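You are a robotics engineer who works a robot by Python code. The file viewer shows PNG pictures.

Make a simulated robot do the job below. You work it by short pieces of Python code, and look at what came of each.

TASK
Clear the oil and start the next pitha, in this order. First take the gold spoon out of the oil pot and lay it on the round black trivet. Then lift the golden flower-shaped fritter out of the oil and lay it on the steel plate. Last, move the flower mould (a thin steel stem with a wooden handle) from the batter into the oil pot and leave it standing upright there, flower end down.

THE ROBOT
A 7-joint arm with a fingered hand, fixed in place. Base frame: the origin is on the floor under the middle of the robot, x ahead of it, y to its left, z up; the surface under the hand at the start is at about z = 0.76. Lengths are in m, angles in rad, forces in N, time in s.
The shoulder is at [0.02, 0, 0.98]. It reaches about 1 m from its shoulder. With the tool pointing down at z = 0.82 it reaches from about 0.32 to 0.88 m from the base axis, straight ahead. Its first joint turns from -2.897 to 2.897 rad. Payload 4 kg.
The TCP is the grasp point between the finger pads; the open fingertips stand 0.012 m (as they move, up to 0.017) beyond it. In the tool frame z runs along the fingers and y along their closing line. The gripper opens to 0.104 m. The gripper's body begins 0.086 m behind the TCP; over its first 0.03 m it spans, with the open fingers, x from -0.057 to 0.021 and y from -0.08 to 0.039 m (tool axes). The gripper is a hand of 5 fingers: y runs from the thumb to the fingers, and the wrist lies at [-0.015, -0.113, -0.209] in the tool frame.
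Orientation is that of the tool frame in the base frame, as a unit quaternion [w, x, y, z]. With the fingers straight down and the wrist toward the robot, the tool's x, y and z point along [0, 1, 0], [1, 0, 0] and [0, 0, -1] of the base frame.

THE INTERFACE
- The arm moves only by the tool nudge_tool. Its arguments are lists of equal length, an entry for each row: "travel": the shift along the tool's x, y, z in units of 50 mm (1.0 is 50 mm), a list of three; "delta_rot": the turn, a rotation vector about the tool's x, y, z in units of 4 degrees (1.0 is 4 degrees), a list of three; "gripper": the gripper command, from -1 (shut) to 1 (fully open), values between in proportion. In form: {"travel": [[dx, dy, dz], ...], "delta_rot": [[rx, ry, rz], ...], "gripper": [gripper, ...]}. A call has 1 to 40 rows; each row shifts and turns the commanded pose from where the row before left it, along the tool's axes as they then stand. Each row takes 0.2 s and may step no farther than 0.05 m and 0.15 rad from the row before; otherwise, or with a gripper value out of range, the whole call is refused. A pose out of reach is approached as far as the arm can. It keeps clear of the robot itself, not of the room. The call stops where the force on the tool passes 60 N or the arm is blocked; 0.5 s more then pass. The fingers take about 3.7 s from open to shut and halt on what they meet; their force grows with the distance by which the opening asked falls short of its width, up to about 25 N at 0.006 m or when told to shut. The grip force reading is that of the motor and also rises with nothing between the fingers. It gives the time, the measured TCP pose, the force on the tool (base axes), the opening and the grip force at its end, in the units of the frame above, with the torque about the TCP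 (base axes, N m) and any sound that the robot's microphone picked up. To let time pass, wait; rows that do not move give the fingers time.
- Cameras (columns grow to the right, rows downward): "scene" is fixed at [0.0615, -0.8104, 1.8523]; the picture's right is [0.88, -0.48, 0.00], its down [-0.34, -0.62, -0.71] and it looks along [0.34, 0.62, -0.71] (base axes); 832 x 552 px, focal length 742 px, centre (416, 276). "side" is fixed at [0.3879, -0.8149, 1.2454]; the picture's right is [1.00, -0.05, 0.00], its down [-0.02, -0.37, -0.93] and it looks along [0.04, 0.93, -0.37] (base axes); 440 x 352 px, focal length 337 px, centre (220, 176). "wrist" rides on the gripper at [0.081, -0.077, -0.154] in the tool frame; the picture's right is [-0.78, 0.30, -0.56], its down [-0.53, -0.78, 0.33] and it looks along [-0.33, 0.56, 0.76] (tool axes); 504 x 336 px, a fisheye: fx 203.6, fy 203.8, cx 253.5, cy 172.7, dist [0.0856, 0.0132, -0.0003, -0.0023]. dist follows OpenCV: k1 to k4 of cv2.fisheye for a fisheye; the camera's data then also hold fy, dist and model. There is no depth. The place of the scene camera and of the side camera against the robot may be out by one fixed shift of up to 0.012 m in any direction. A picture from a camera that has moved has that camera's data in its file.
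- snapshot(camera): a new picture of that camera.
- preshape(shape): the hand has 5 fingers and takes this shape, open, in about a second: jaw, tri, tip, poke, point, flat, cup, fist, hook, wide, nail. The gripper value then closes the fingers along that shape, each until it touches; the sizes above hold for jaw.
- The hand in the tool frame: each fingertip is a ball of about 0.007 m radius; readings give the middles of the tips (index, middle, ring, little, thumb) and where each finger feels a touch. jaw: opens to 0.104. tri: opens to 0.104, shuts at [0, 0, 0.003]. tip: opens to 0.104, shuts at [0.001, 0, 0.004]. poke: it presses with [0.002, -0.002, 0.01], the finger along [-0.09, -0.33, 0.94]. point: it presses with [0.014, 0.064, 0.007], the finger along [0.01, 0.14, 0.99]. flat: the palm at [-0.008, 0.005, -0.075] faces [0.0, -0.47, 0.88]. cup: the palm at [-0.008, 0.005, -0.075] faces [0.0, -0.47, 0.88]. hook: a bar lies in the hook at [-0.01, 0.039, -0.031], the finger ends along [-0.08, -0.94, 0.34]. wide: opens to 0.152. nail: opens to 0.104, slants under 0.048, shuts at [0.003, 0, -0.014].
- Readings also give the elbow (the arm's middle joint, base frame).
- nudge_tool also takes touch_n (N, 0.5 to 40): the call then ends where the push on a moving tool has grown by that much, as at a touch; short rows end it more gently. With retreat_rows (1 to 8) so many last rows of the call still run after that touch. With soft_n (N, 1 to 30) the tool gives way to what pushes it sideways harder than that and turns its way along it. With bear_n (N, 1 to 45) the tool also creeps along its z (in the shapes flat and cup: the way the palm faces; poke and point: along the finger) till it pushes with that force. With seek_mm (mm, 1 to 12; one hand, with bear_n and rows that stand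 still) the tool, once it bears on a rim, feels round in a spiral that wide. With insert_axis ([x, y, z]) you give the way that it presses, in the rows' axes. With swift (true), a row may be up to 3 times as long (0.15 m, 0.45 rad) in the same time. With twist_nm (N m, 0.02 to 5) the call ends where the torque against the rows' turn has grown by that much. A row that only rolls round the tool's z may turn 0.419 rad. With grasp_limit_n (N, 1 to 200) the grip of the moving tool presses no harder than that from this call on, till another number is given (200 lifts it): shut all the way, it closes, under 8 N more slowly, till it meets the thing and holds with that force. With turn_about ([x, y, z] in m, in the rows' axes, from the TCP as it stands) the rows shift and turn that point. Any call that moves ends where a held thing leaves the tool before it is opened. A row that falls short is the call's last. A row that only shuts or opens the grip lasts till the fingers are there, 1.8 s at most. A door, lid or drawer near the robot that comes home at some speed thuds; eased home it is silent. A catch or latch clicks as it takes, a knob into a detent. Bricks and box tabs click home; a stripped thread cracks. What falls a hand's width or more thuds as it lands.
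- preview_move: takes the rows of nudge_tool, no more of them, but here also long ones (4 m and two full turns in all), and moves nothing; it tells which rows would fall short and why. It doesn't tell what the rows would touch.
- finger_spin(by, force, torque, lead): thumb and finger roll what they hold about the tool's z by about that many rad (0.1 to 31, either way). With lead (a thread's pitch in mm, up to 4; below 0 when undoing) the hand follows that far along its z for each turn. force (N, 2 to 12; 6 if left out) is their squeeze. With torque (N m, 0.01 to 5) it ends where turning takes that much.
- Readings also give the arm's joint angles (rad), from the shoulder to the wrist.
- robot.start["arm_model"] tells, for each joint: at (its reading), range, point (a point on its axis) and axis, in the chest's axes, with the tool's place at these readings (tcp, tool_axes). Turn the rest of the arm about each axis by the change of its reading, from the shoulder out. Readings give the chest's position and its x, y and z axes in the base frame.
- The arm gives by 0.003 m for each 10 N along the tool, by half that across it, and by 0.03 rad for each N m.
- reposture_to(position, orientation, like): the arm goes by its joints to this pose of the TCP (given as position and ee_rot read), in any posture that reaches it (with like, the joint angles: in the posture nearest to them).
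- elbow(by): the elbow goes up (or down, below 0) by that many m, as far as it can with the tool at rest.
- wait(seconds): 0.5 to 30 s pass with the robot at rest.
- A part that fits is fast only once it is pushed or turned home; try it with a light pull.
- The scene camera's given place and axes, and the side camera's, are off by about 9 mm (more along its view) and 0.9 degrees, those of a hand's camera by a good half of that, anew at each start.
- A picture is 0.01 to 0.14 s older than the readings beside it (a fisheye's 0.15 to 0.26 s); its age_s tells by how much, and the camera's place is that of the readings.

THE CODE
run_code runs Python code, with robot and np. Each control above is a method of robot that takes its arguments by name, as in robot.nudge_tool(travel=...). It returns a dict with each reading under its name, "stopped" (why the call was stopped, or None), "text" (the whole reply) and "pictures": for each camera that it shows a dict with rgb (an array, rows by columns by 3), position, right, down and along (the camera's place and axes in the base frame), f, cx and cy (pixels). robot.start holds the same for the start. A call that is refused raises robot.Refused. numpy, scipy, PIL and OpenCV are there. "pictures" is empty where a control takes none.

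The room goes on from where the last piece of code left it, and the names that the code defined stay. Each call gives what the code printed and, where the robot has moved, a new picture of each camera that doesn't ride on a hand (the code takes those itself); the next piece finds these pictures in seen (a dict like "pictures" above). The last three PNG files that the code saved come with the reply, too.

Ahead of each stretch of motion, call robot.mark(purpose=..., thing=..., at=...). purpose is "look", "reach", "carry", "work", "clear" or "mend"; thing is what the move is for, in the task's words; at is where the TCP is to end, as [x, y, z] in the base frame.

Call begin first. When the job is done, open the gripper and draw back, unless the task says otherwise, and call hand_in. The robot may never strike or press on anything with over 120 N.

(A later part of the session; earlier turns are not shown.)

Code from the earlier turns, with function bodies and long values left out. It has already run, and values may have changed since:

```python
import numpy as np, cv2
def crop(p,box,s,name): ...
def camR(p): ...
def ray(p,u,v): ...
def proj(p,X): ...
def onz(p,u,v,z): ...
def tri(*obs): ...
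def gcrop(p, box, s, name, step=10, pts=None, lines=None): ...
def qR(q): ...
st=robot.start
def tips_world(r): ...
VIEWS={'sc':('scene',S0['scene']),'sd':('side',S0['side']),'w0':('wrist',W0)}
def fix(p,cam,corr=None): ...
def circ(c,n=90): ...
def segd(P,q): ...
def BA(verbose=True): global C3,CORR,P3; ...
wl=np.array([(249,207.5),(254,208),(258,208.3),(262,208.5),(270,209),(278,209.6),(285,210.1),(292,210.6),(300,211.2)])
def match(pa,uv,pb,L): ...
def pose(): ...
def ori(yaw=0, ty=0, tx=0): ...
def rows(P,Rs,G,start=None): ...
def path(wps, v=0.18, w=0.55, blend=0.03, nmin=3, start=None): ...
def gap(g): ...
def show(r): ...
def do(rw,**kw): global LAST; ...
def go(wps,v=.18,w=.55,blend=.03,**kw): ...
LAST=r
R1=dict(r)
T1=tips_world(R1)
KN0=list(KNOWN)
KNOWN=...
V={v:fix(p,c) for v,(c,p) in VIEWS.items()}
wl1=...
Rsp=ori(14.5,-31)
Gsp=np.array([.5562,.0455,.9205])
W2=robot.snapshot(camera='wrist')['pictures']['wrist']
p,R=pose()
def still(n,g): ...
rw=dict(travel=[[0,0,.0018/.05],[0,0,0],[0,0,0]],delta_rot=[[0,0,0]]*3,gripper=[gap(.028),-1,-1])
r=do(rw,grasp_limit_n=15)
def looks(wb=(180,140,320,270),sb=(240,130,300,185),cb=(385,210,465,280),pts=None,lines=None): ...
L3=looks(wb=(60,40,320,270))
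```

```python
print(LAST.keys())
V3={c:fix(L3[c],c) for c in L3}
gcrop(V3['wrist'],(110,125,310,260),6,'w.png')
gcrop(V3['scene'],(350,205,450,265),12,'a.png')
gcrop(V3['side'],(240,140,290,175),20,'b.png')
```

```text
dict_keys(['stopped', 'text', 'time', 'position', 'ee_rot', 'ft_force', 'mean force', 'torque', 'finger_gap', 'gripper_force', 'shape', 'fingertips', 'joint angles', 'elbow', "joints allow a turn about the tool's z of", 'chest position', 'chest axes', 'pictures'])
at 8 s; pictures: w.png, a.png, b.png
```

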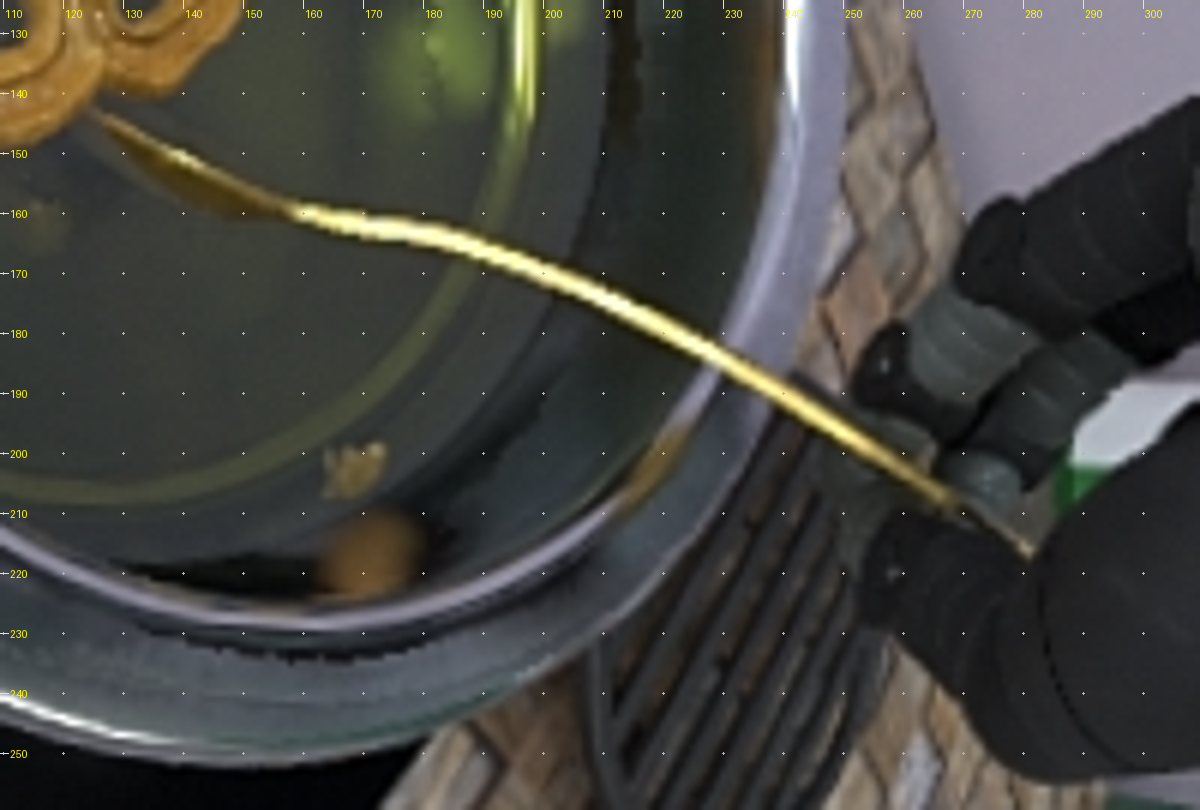

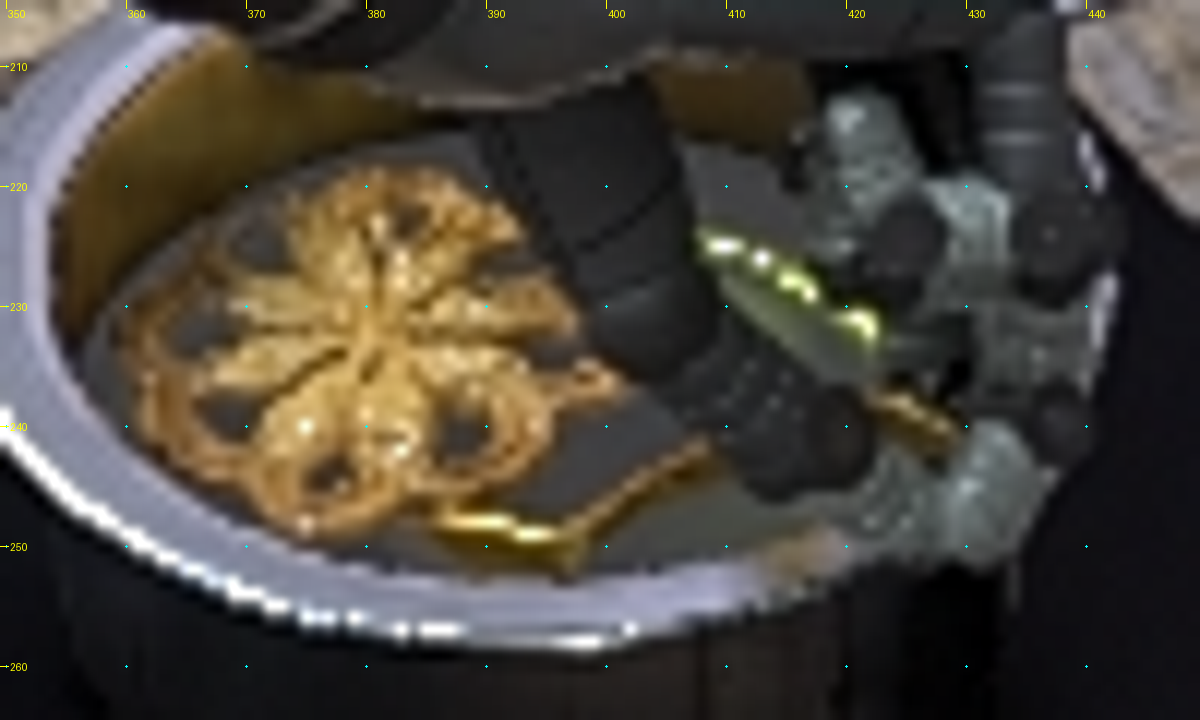

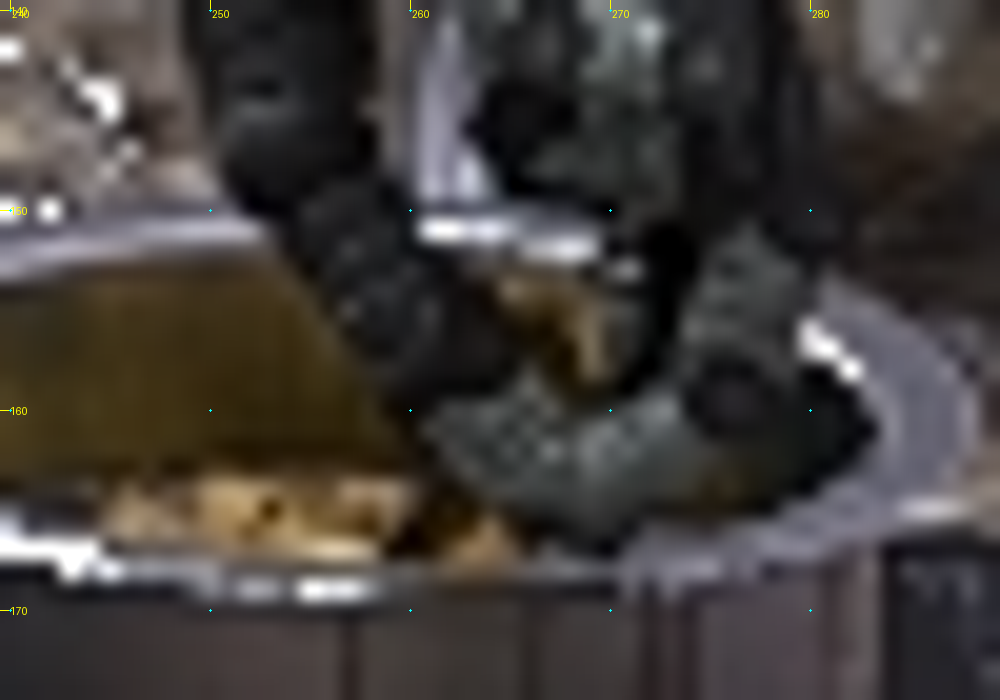

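```python
wl3=np.array([(120,141),(127,145),(142,153),(158,160),(170,162),(185,164.5),(200,170),(220,179.5),(240,190.5),(258,201),(270,209),(281,216.5),(290,223)])
p,R=pose()
for uv in [(384,247),(391,249.3),(397,249.5),(402,246),(408,242.7),(422,238.5),(425,239.5),(428,241)]:
    X,e,q=match(V3['scene'],uv,V3['wrist'],wl3); print(uv,X,e,q,'tool',R.T@(X-p),proj(V3['side'],X))
for uv in [(265,154),(267.5,156.5),(270,159),(260,167)]:
    X,e,q=match(V3['side'],uv,V3['wrist'],wl3); print(uv,X,e,q,'tool',R.T@(X-p))
print('fritter',tri((V3['scene'],380.7,232.5),(V3['wrist'],118.5,83)))
print('rim pt in tool',R.T@(np.array([.5505,.0735,.8985])-p))
```

```text
(384, 247) [0.5182 0.144  0.8589] 0.0 [129.3684 146.2632] tool [ 0.1207 -0.0122 -0.0004] [[248.3369 171.7753]]
(391, 249.3) [0.5268 0.131  0.8594] 0.0001 [146.2105 154.8421] tool [ 0.1078 -0.0072  0.0068] [[251.7014 173.1243]]
(397, 249.5) [0.5344 0.12   0.8646] 0.0 [163.0526 160.8421] tool [ 0.0943 -0.0027  0.0089] [[254.7769 172.8174]]
(402, 246) [0.5412 0.1119 0.8773] 0.0001 [182.6316 164.1053] tool [0.0796 0.0018 0.0029] [[257.612  169.8097]]
(408, 242.7) [0.5467 0.0975 0.895 ] 0.0 [209.4737 174.5   ] tool [ 0.0573  0.0033 -0.0043] [[260.5036 165.8917]]
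(422, 238.5) [0.5538 0.0567 0.9351] 0.0 [270. 209.] tool [ 0.0013 -0.0004 -0.0173] [[266.1215 157.394 ]]
(425, 239.5) [0.5567 0.0505 0.9363] 0.0 [274.0526 211.7632] tool [-0.0051  0.0008 -0.0149] [[267.5953 157.6968]]
(428, 241) [0.5602 0.0456 0.935 ] 0.0 [275.2105 212.5526] tool [-0.0093  0.003  -0.0109] [[269.167  158.7093]]
(265, 154) [0.5495 0.0533 0.9461] 0.0 [281.4737 216.8421] tool [-0.0063 -0.0054 -0.0256]
(267.5, 156.5) [0.5557 0.0482 0.9405] 0.0001 [278.6842 214.9211] tool [-0.009  -0.0007 -0.0175]
(270, 159) [0.5619 0.0429 0.935 ] 0.0001 [276.3684 213.3421] tool [-0.0119  0.0039 -0.0093]
(260, 167) [0.546  0.1009 0.8903] 0.0001 [203.1579 171.5   ] tool [ 0.0627  0.0035 -0.0021]
fritter (array([0.5344, 0.1882, 0.8564]), [0.0012, 0.0012])
rim pt in tool [0.0348 0.0008 0.0052]
at 8 s; pictures: none, as the robot has not moved
```

```python
p,R=pose()
robot.mark(purpose='mend',thing='gold spoon',at=(p-.006*R[:,2]).tolist())
g=gap(.007)
rw=dict(travel=[[0,0,0],[0,0,0],[0,0,-.003/.05],[0,0,-.003/.05]],delta_rot=[[0,0,0]]*4,gripper=[g]*4)
r=do(rw,grasp_limit_n=6)
L4=looks(wb=(100,100,320,270),sb=(240,135,290,175),cb=(350,205,450,265))
```

```text
time: 9.4
position: [0.5548, 0.0521, 0.9259]
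ee_rot: [0.212, 0.587, 0.764, -0.164]
ft_force: [0.1, 0.2, -1.1]
torque: [0.0, -0.02, 0.0]
finger_gap: 0.0088
gripper_force: 0.1
shape: tri
fingertips: [[0.0096, 0.0111, 0.0043], [-0.0099, 0.0111, 0.0041], [-0.0251, -0.0065, -0.0557], [-0.0372, -0.0086, -0.0627], [0.0002, -0.0123, 0.0033]]
joint angles: [2.04, -0.499, 2.115, 1.913, -0.094, 0.25, -0.07]
elbow: [0.1037, 0.161, 1.314]
joints allow a turn about the tool's z of: [3.491, -0.349]
chest position: [-0.0002, -0.0001, 0.9798]
chest axes: [[1.0, 0.0, 0.0], [0.0, 1.0, 0.0], [0.0, 0.0, 1.0]]
at 9 s; pictures: scene, side, w.png, b.png, a.png
```

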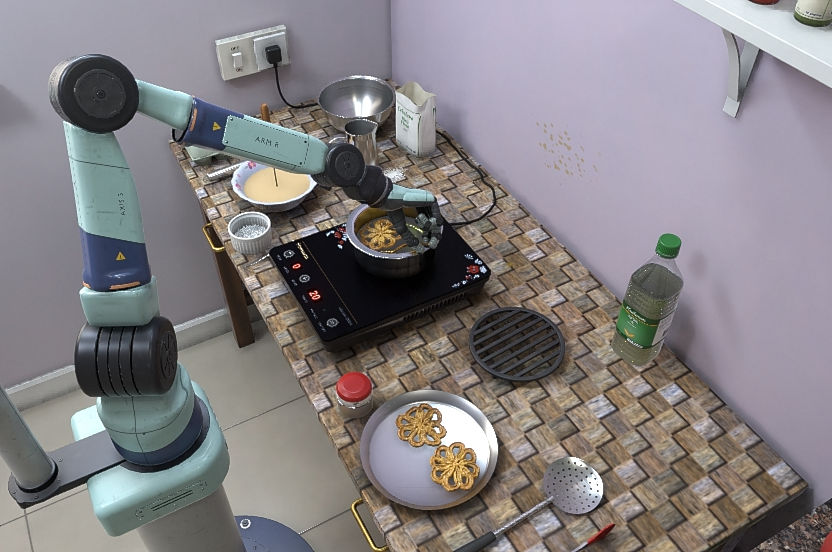

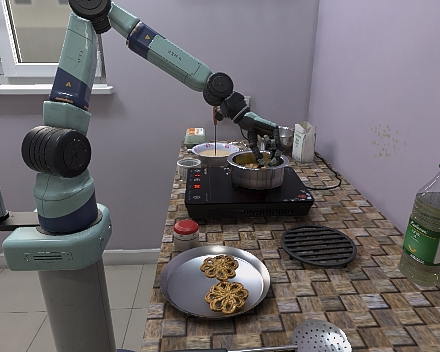

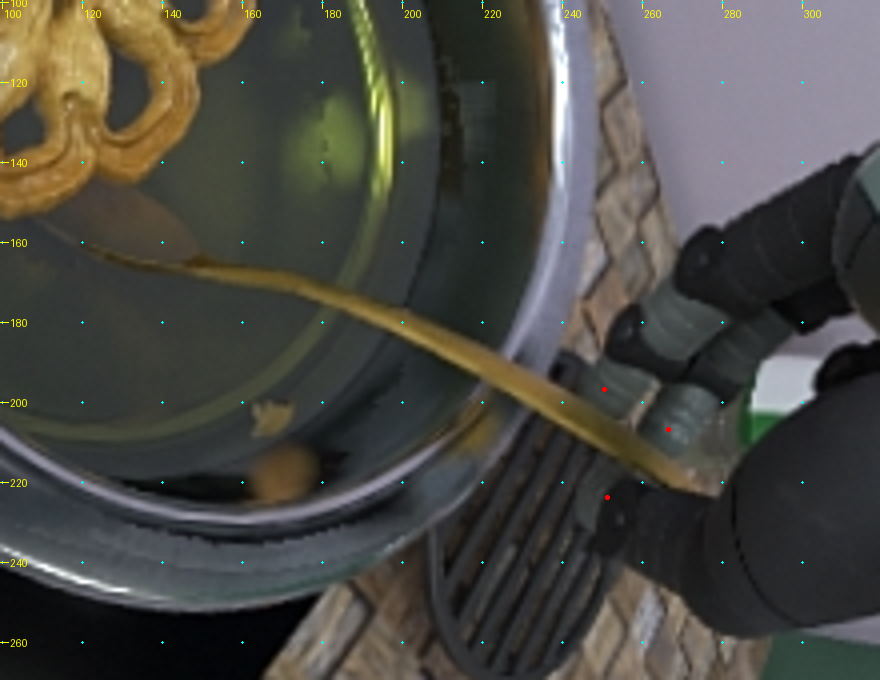

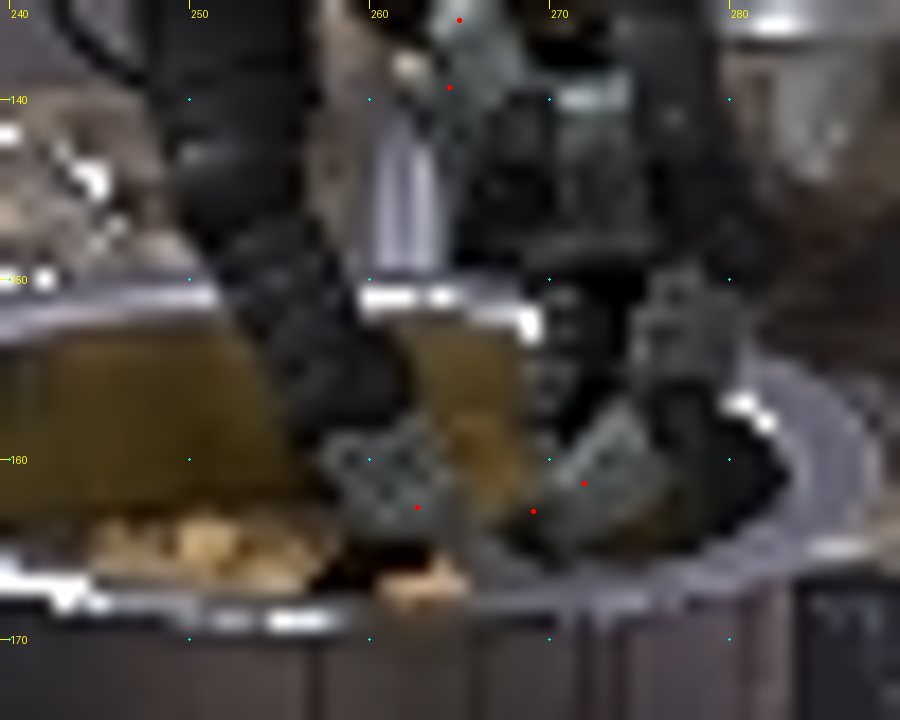

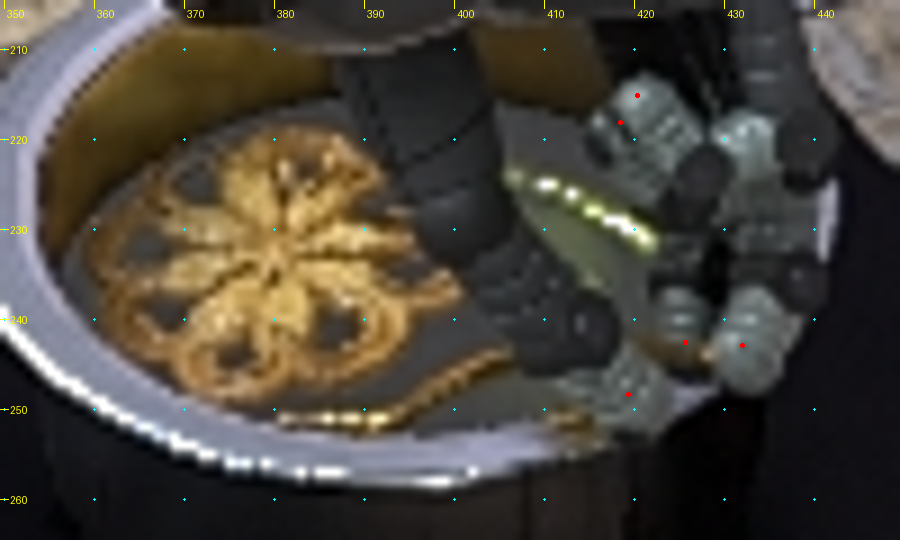

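```python
V4={c:fix(L4[c],c) for c in L4}
wl4=np.array([(110,156),(122,162),(135,165),(148,166),(160,167.5),(175,171),(200,180.5),(225,193),(245,204),(262,214.5),(274,221.5),(284,228)])
p,R=pose()
for uv in [(384,251),(392,251.3),(398,248),(404,244.5),(421,242.5),(424,243.7),(428,244)]:
    X,e,q=match(V4['scene'],uv,V4['wrist'],wl4); print(uv,X,e,q,'tool',R.T@(X-p),proj(V4['side'],X))
for uv in [(266.5,160.3),(260,166)]:
    X,e,q=match(V4['side'],uv,V4['wrist'],wl4); print(uv,X,e,q,'tool',R.T@(X-p))
print('rim pt in tool',R.T@(np.array([.5505,.0735,.8985])-p))
gcrop(V4['wrist'],(220,175,295,245),13,'w.png',pts=tips_world(LAST))
```

```text
(384, 251) [0.5128 0.1337 0.859 ] 0.0001 [130.2105 163.8947] tool [ 0.1113 -0.0195  0.011 ] [[247.0186 173.0093]]
(392, 251.3) [0.5249 0.1229 0.8617] 0.0 [149.8947 166.2368] tool [ 0.0983 -0.0106  0.0157] [[251.4768 173.4171]]
(398, 248) [0.5331 0.113  0.8749] 0.0001 [171.8421 170.2632] tool [ 0.0815 -0.0052  0.0104] [[254.8244 170.4792]]
(404, 244.5) [0.539  0.0996 0.892 ] 0.0001 [197.3684 179.5   ] tool [ 0.0603 -0.003   0.0032] [[257.7297 166.6503]]
(421, 242.5) [0.5516 0.0563 0.9265] 0.0 [255.7368 210.6316] tool [ 0.0039 -0.002  -0.003 ] [[265.2006 160.3918]]
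(424, 243.7) [0.5546 0.0504 0.927 ] 0.0 [259.3158 212.8421] tool [-0.0019 -0.0006 -0.0001] [[266.6671 160.9157]]
(428, 244) [0.5574 0.0406 0.9329] 0.0 [268.9474 218.5526] tool [-0.0137 -0.0005  0.0001] [[268.449  160.0605]]
(266.5, 160.3) [0.5539 0.05   0.929 ] 0.0 [261.1053 213.9474] tool [-0.0031 -0.0014 -0.0017]
(260, 166) [0.5437 0.0895 0.8976] 0.0001 [210.5263 185.7632] tool [ 0.048  -0.0011  0.0041]
rim pt in tool [0.0328 0.0014 0.0122]
at 9 s; pictures: w.png
```

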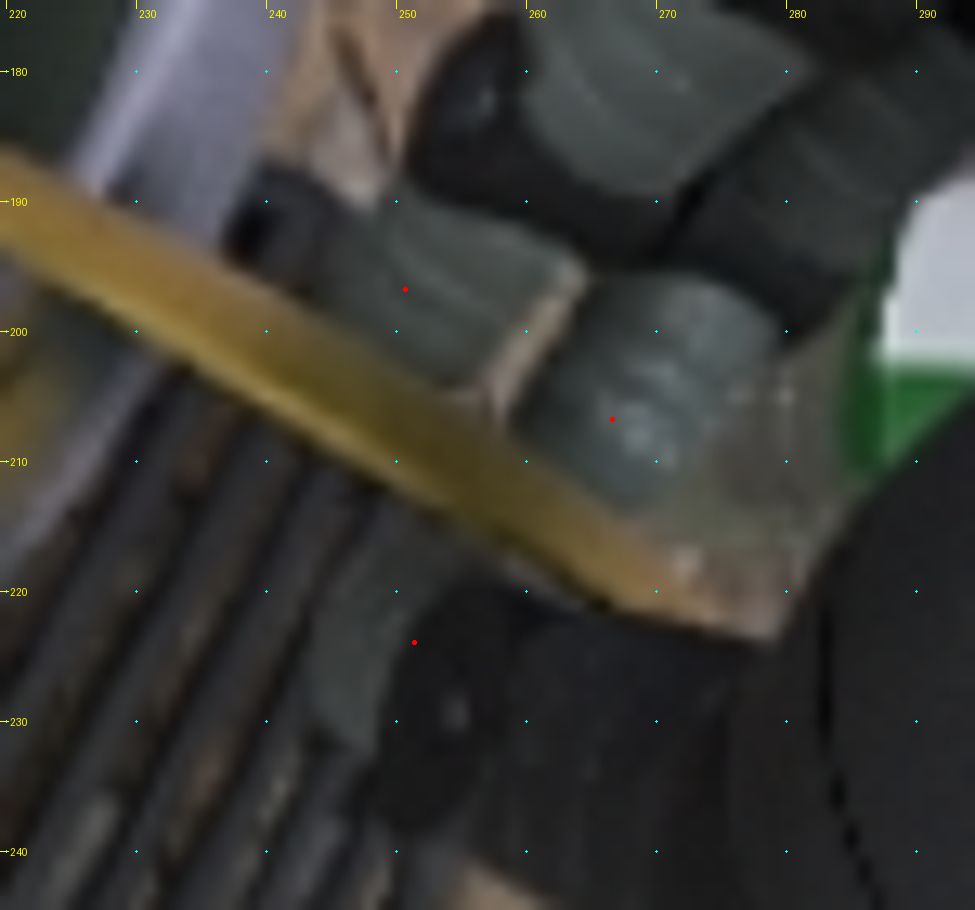

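```python
H=np.array([.5560,.0455,.9172])
Rt=ori(16,-31,-40); Gt=H-.0045*Rt[:,2]
print(Rt,Gt,'wrist',Gt+Rt@[-.015,-.113,-.209],'cam',Gt+Rt@[.081,-.077,-.154])
rw=rows(*path([(Gt,Rt,gap(.024))],w=.45)); print(len(rw['gripper']),robot.preview_move(**rw)['text'])
Rp=ori(0,0,-35); Gp=np.array([.656,-.185,.795])
print('wrist',Gp+Rp@[-.015,-.113,-.209],'cam',Gp+Rp@[.081,-.077,-.154])
rw=rows([Gt,Gt+[.005,-.02,.06],np.array([.62,-.12,.97]),Gp],[Rt,ori(16,-15,-40),ori(5,0,-35),Rp],[0,0,0,0]); print(robot.preview_move(**rw)['text'])
# trivet bar direction
a=onz(V['sc'],474,353,.773); b=onz(V['sc'],552,324.5,.773); print(a,b,np.degrees(np.arctan2(*(b-a)[1::-1])))
gcrop(V4['scene'],(460,298,572,390),9,'a.png')
```

```text
[[-0.2363  0.6451  0.7266]
 [ 0.824   0.5294 -0.2021]
 [-0.515   0.551  -0.6566]] [0.5527 0.0464 0.9202] wrist [0.3315 0.0165 1.0029] cam [0.372  0.1035 0.9371]
11 every row is in reach
fingertips at the last pose, as now bent (base frame): [[0.561, 0.057, 0.919], [0.565, 0.042, 0.929], [0.514, 0.032, 0.966], [0.511, 0.023, 0.976], [0.547, 0.038, 0.912]]
wrist [ 0.4436 -0.2     0.9014] cam [ 0.5046 -0.104   0.877 ]
every row is in reach
fingertips at the last pose, as now bent (base frame): [[0.666, -0.178, 0.798], [0.666, -0.196, 0.798], [0.618, -0.212, 0.836], [0.613, -0.224, 0.842], [0.647, -0.187, 0.786]]
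[ 0.5721 -0.1095  0.773 ] [ 0.7403 -0.1228  0.773 ] -4.510897027976945
at 9 s; pictures: scene, side, a.png
```

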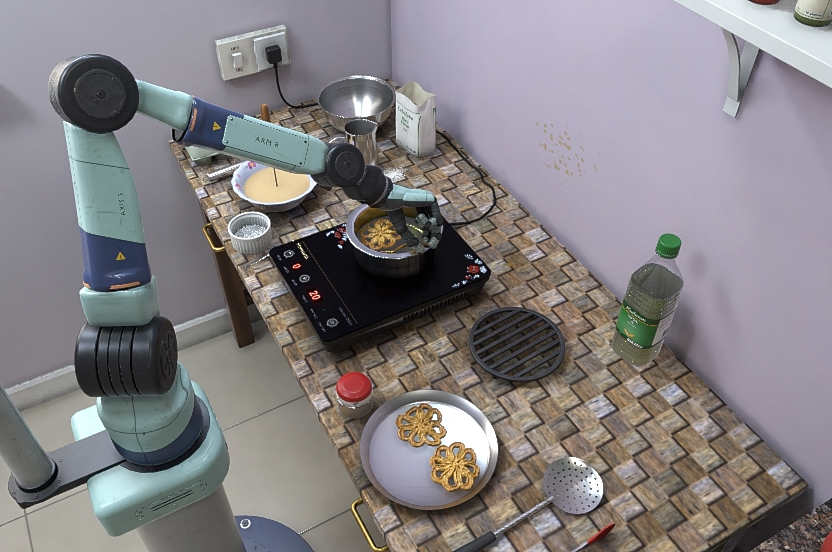

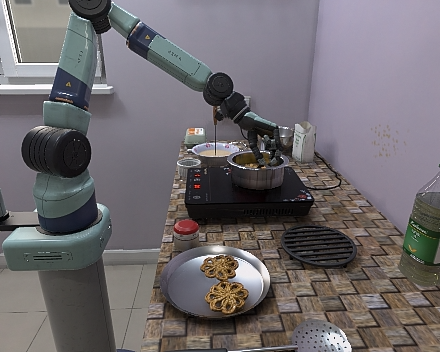

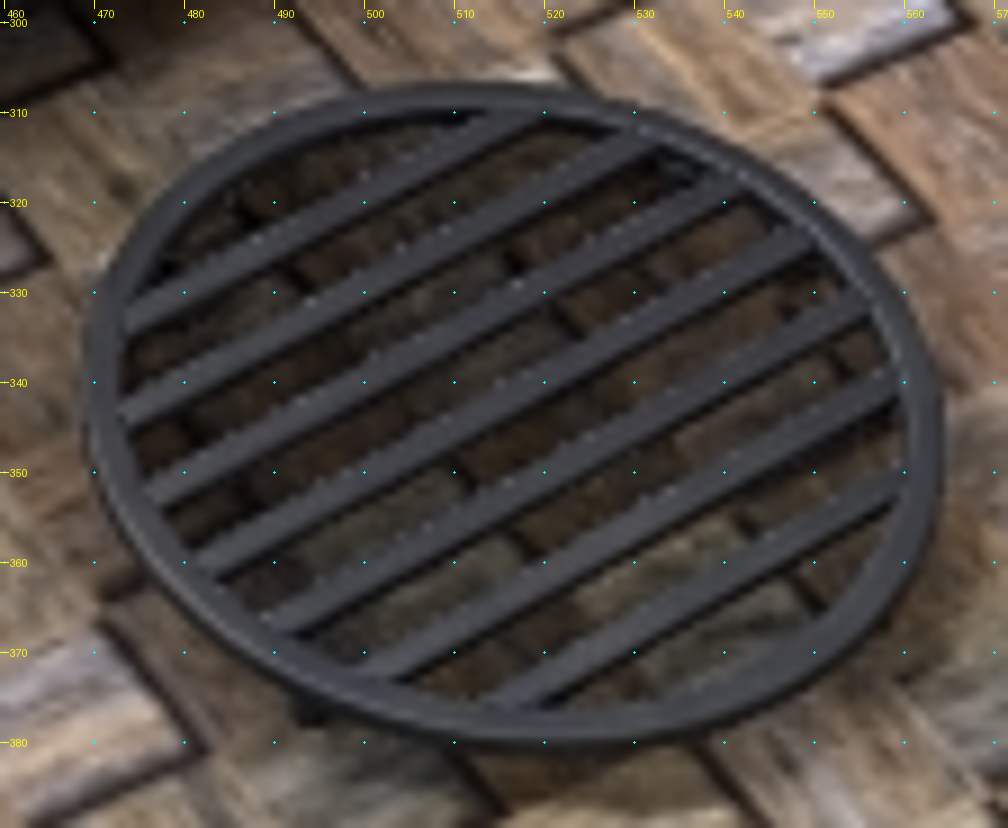

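```python
robot.mark(purpose='mend',thing='gold spoon',at=Gt.tolist())
r=go([(Gt,Rt,gap(.024))],w=.45)
L5=looks(wb=(100,60,320,270),sb=(235,135,290,180),cb=(350,205,450,275))
```

```text
time: 12.1
position: [0.5518, 0.0442, 0.9208]
ee_rot: [0.399, 0.474, 0.777, 0.11]
ft_force: [0.2, 0.5, 0.5]
torque: [-0.01, 0.0, 0.01]
finger_gap: 0.0246
gripper_force: 0.0
shape: tri
fingertips: [[0.009, 0.0195, 0.0037], [-0.0093, 0.0192, 0.0033], [-0.0251, -0.0065, -0.0557], [-0.0372, -0.0086, -0.0627], [-0.0008, -0.0186, 0.0033]]
joint angles: [2.244, -0.546, 2.182, 2.297, -0.257, -0.96, 0.01]
elbow: [0.1443, 0.1552, 1.3046]
joints allow a turn about the tool's z of: [3.142, -5.585]
chest position: [-0.0002, -0.0001, 0.9798]
chest axes: [[1.0, 0.0, 0.0], [0.0, 1.0, 0.0], [0.0, 0.0, 1.0]]
at 12 s; pictures: scene, side, w.png, b.png, a.png
```

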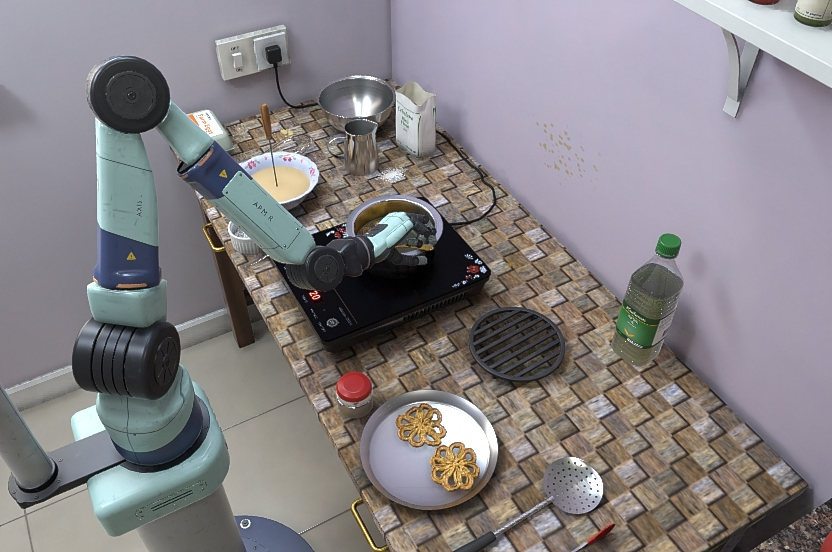

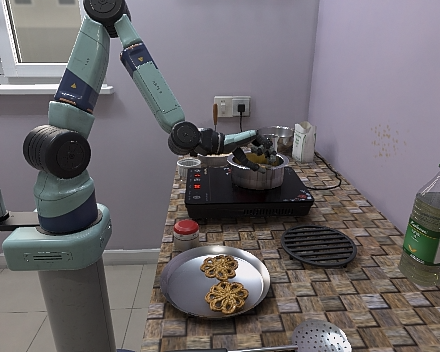

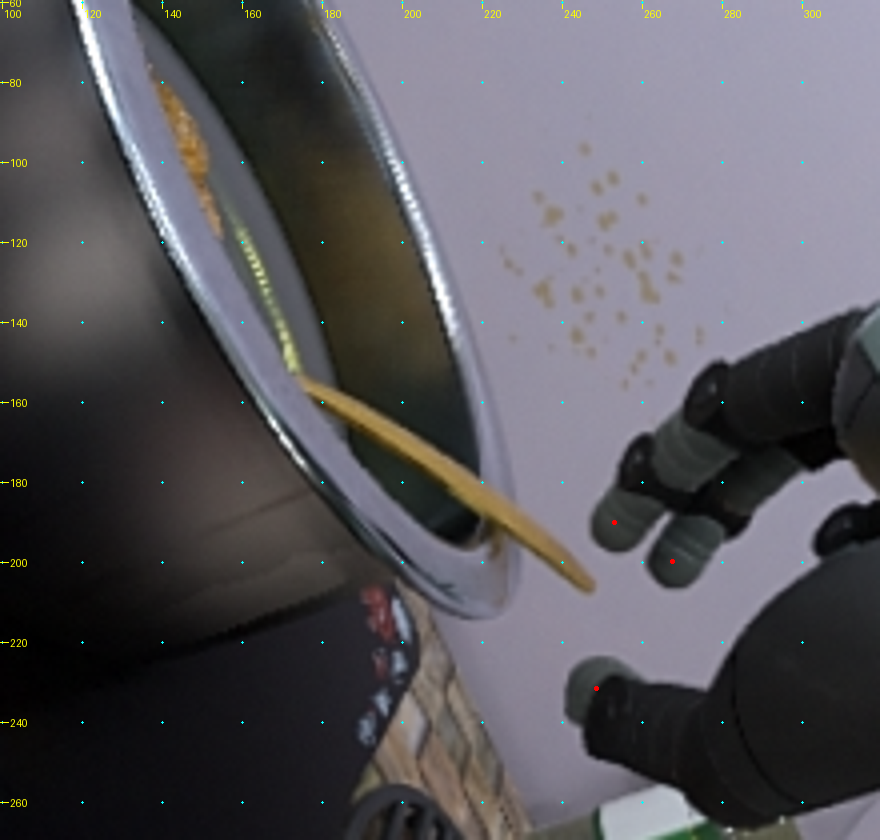

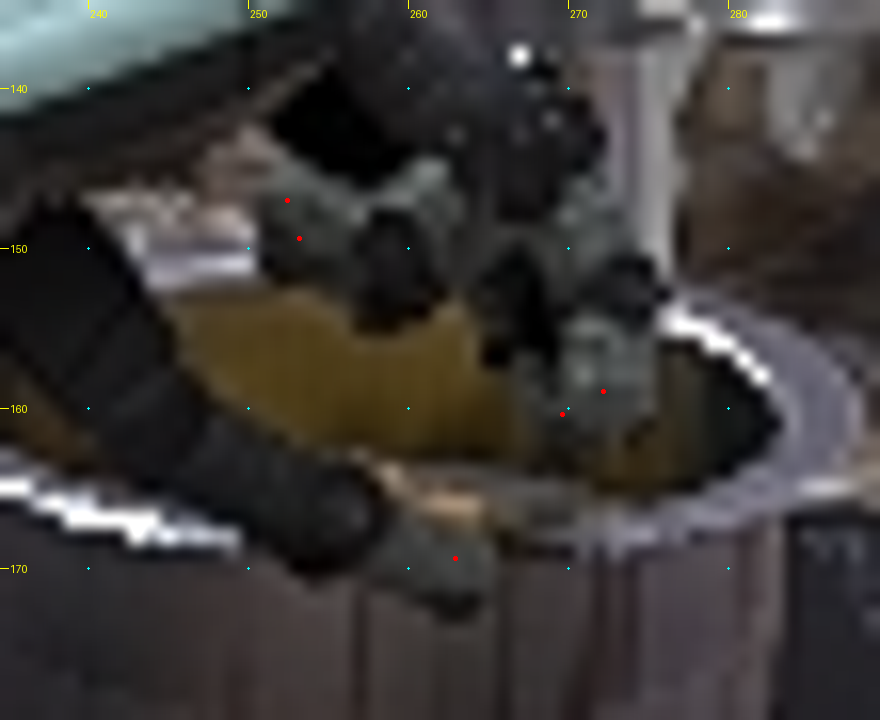

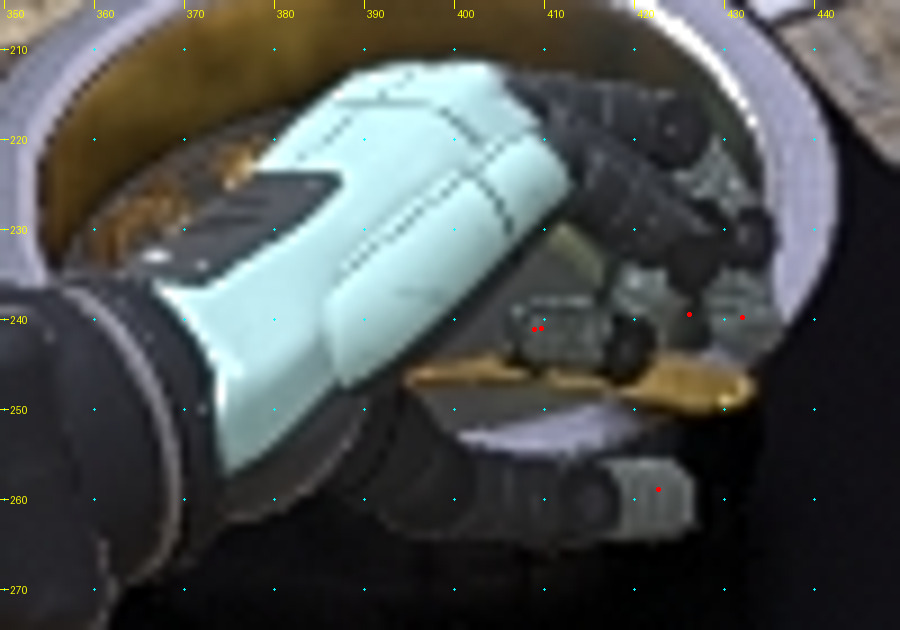

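```python
V5={c:fix(L5[c],c) for c in L5}
wl5=np.array([(160,147),(175,155),(185,160),(200,169.5),(215,180),(230,191.5),(240,200),(248,206.5),(255,212)])
p,R=pose()
for uv in [(395,246.7),(400,246),(405,245.6),(412,246),(418,246.3),(424,246.6),(429,247.2),(433.3,247.5)]:
    X,e,q=match(V5['scene'],uv,V5['wrist'],wl5); print(uv,X,e,q,'tool',R.T@(X-p),proj(V5['side'],X), np.linalg.norm(X[:2]-C3['rim'][:2]))
print(tri((V5['scene'],433.3,247.5),(V5['wrist'],248,206.5)))
gcrop(V5['wrist'],(160,135,290,245),8,'w.png',pts=tips_world(LAST),lines=[circ(C3['rim']),circ(C3['rimin'])])
gcrop(V5['scene'],(385,230,445,270),18,'a.png')
gcrop(V5['side'],(250,152,285,177),28,'b.png')
```

```text
(395, 246.7) [0.5157 0.0914 0.9037] 0.0 [211.0526 177.2368] tool [ 0.0561 -0.008  -0.0247] [[250.3335 164.0029]] 0.06757559988134924
(400, 246) [0.5264 0.0916 0.9005] 0.0 [209.4737 176.1316] tool [ 0.0555 -0.0027 -0.0149] [[253.9614 164.9507]] 0.0633951464699608
(405, 245.6) [0.5356 0.0889 0.8995] 0.0 [211.8421 177.7895] tool [ 0.0516  0.0013 -0.007 ] [[257.2475 165.5407]] 0.06392024662869328
(412, 246) [0.544  0.0769 0.9044] 0.0 [224.4737 187.2632] tool [ 0.0372  0.0031 -0.0017] [[260.8934 165.3389]] 0.07516347036711585
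(418, 246.3) [0.5522 0.0686 0.9068] 0.0 [231.5789 192.8421] tool [0.0273 0.0054 0.0044] [[264.2928 165.5089]] 0.0837167214420137
(424, 246.6) [0.5608 0.0611 0.9082] 0.0 [236.8421 197.3158] tool [0.0183 0.0078 0.0113] [[267.8212 165.9139]] 0.09222587265655693
(429, 247.2) [0.5664 0.0521 0.9115] 0.0 [243.7895 203.0789] tool [0.0079 0.0085 0.0151] [[270.4765 165.8935]] 0.10210958833277317
(433.3, 247.5) [0.5721 0.0462 0.9131] 0.0 [247.5789 206.1579] tool [0.0009 0.01   0.0194] [[272.962  166.0575]] 0.1091388268286057
(array([0.5719, 0.0458, 0.9134]), [0.0, 0.0])
at 12 s; pictures: w.png, a.png, b.png
```

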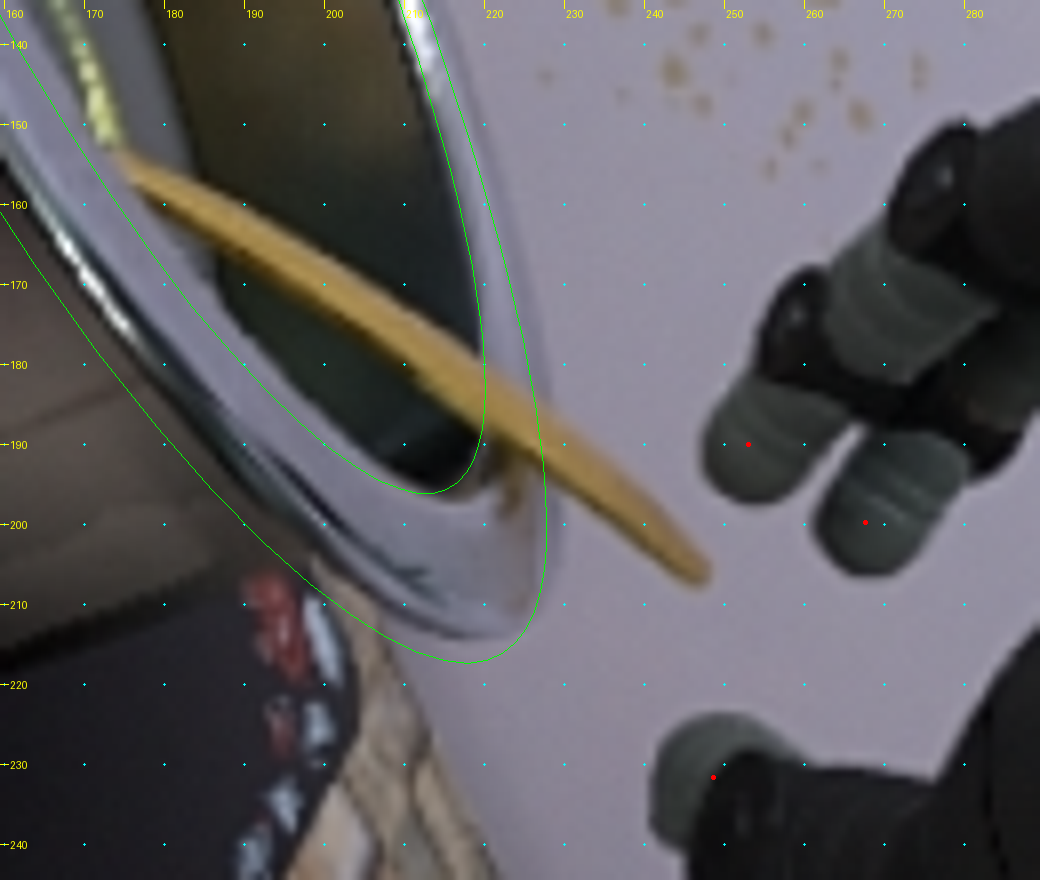

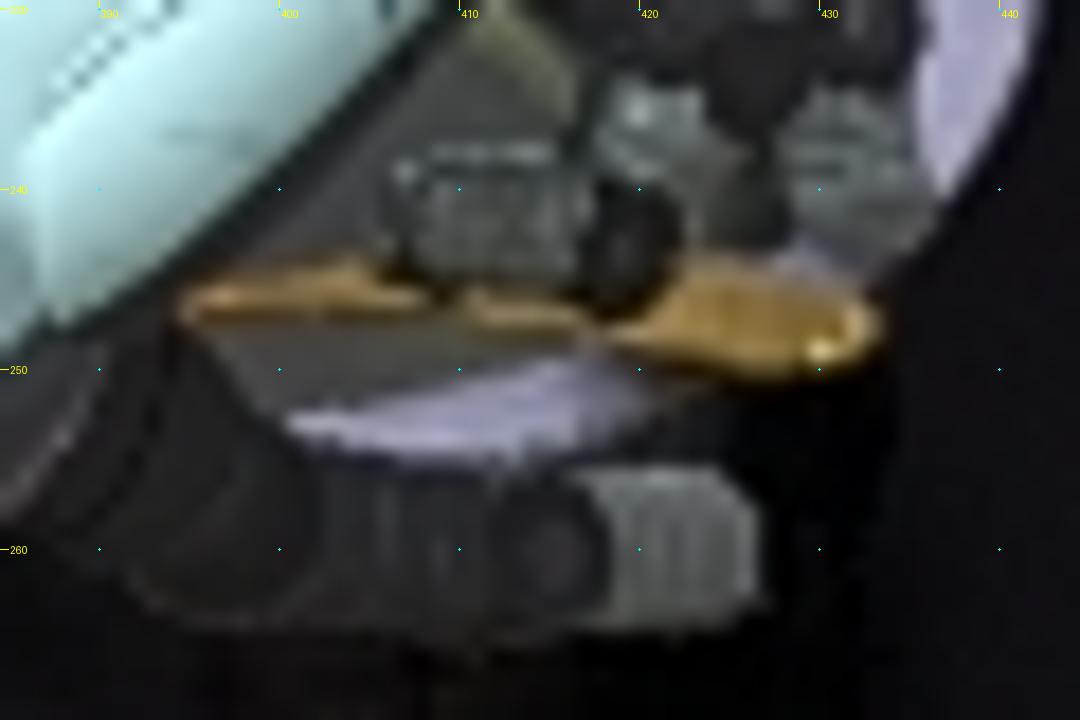

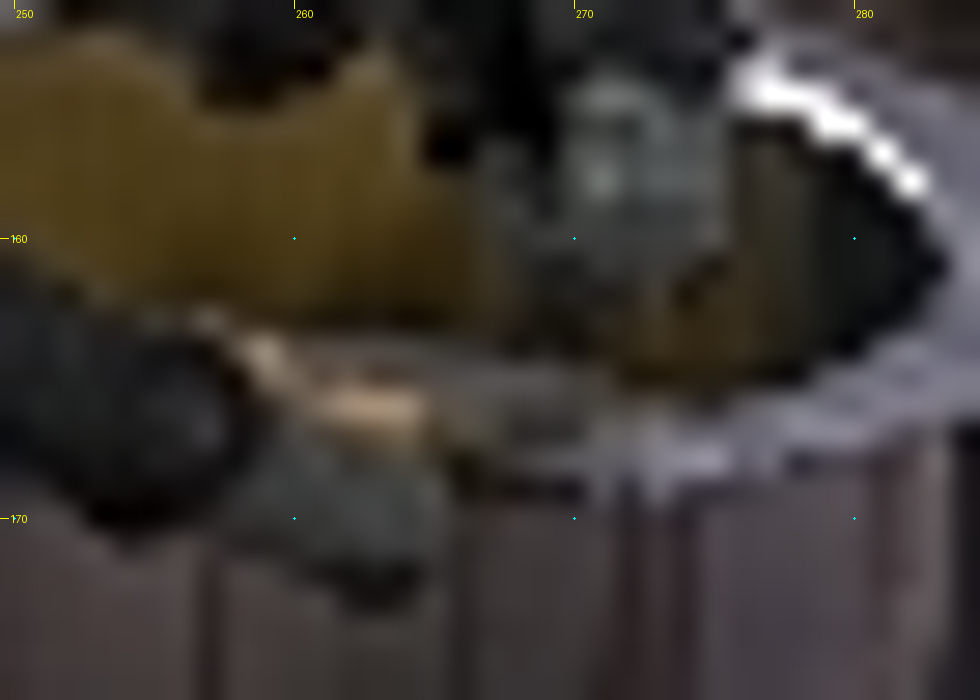

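```python
Rs2=ori(30,-27); H2=np.array([.541,.099,.885])
pre2=H2-.04*Rs2[:,2]
p,R=pose()
mid=np.array([.545,.06,.95])
robot.mark(purpose='mend',thing='gold spoon',at=(H2-.005*Rs2[:,2]).tolist())
wps=[(mid,ori(22,-29,-18),gap(.028)),(H2-.06*Rs2[:,2],ori(29,-27,-3),gap(.03)),(pre2,Rs2,gap(.03))]
P,Rs,G=path(wps,v=.12,w=.5,blend=.02)
for a,b in zip(P,Rs): print(a,a+b@[0,-.021,.003],a+b@[.009,.021,.004])
r=go(wps,v=.12,w=.5,blend=.02)
L6=looks(wb=(100,60,340,300),sb=(230,130,290,180),cb=(350,195,450,275),lines=[circ(C3['rim'])]); R6=dict(r)
```

```text
[0.5514 0.0452 0.9227] [0.5396 0.0335 0.9095] [0.566  0.0628 0.9265]
[0.5505 0.0472 0.9264] [0.538  0.0356 0.9138] [0.5654 0.0647 0.9295]
[0.5492 0.0503 0.932 ] [0.5358 0.0386 0.9204] [0.5646 0.0675 0.9339]
[0.5474 0.0543 0.9395] [0.5329 0.0428 0.9292] [0.5633 0.0713 0.9398]
[0.5453 0.0599 0.9459] [0.5298 0.0484 0.9371] [0.5614 0.0765 0.9446]
[0.5415 0.0726 0.9473] [0.5252 0.0611 0.9399] [0.5576 0.089  0.9444]
[0.5361 0.0917 0.9442] [0.5193 0.0802 0.9382] [0.5519 0.1081 0.9397]
[0.5311 0.11   0.9396] [0.5139 0.0984 0.9351] [0.5466 0.1262 0.9338]
[0.5296 0.1176 0.9329] [0.5122 0.1059 0.9294] [0.5448 0.1337 0.9261]
[0.5307 0.1168 0.9253] [0.5133 0.1051 0.9224] [0.5459 0.1327 0.9179]
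[0.5319 0.1147 0.9206] [0.5144 0.103  0.918 ] [0.547  0.1306 0.913 ]
time: 14.9
position: [0.5325, 0.1161, 0.9202]
ee_rot: [0.204, 0.484, 0.843, -0.114]
ft_force: [1.6, 0.1, 0.3]
torque: [-0.01, 0.0, -0.01]
finger_gap: 0.0306
gripper_force: 0.1
shape: tri
fingertips: [[0.008, 0.0222, 0.004], [-0.0089, 0.0217, 0.0043], [-0.0251, -0.0065, -0.0557], [-0.0372, -0.0086, -0.0627], [-0.0001, -0.0234, 0.0029]]
joint angles: [2.211, -0.316, 2.45, 1.984, -0.283, 0.169, -0.086]
elbow: [0.0901, 0.0961, 1.3428]
joints allow a turn about the tool's z of: [3.665, 0.0]
chest position: [-0.0002, -0.0001, 0.9798]
chest axes: [[1.0, 0.0, 0.0], [0.0, 1.0, 0.0], [0.0, 0.0, 1.0]]
at 15 s; pictures: scene, side, w.png, b.png, a.png
```

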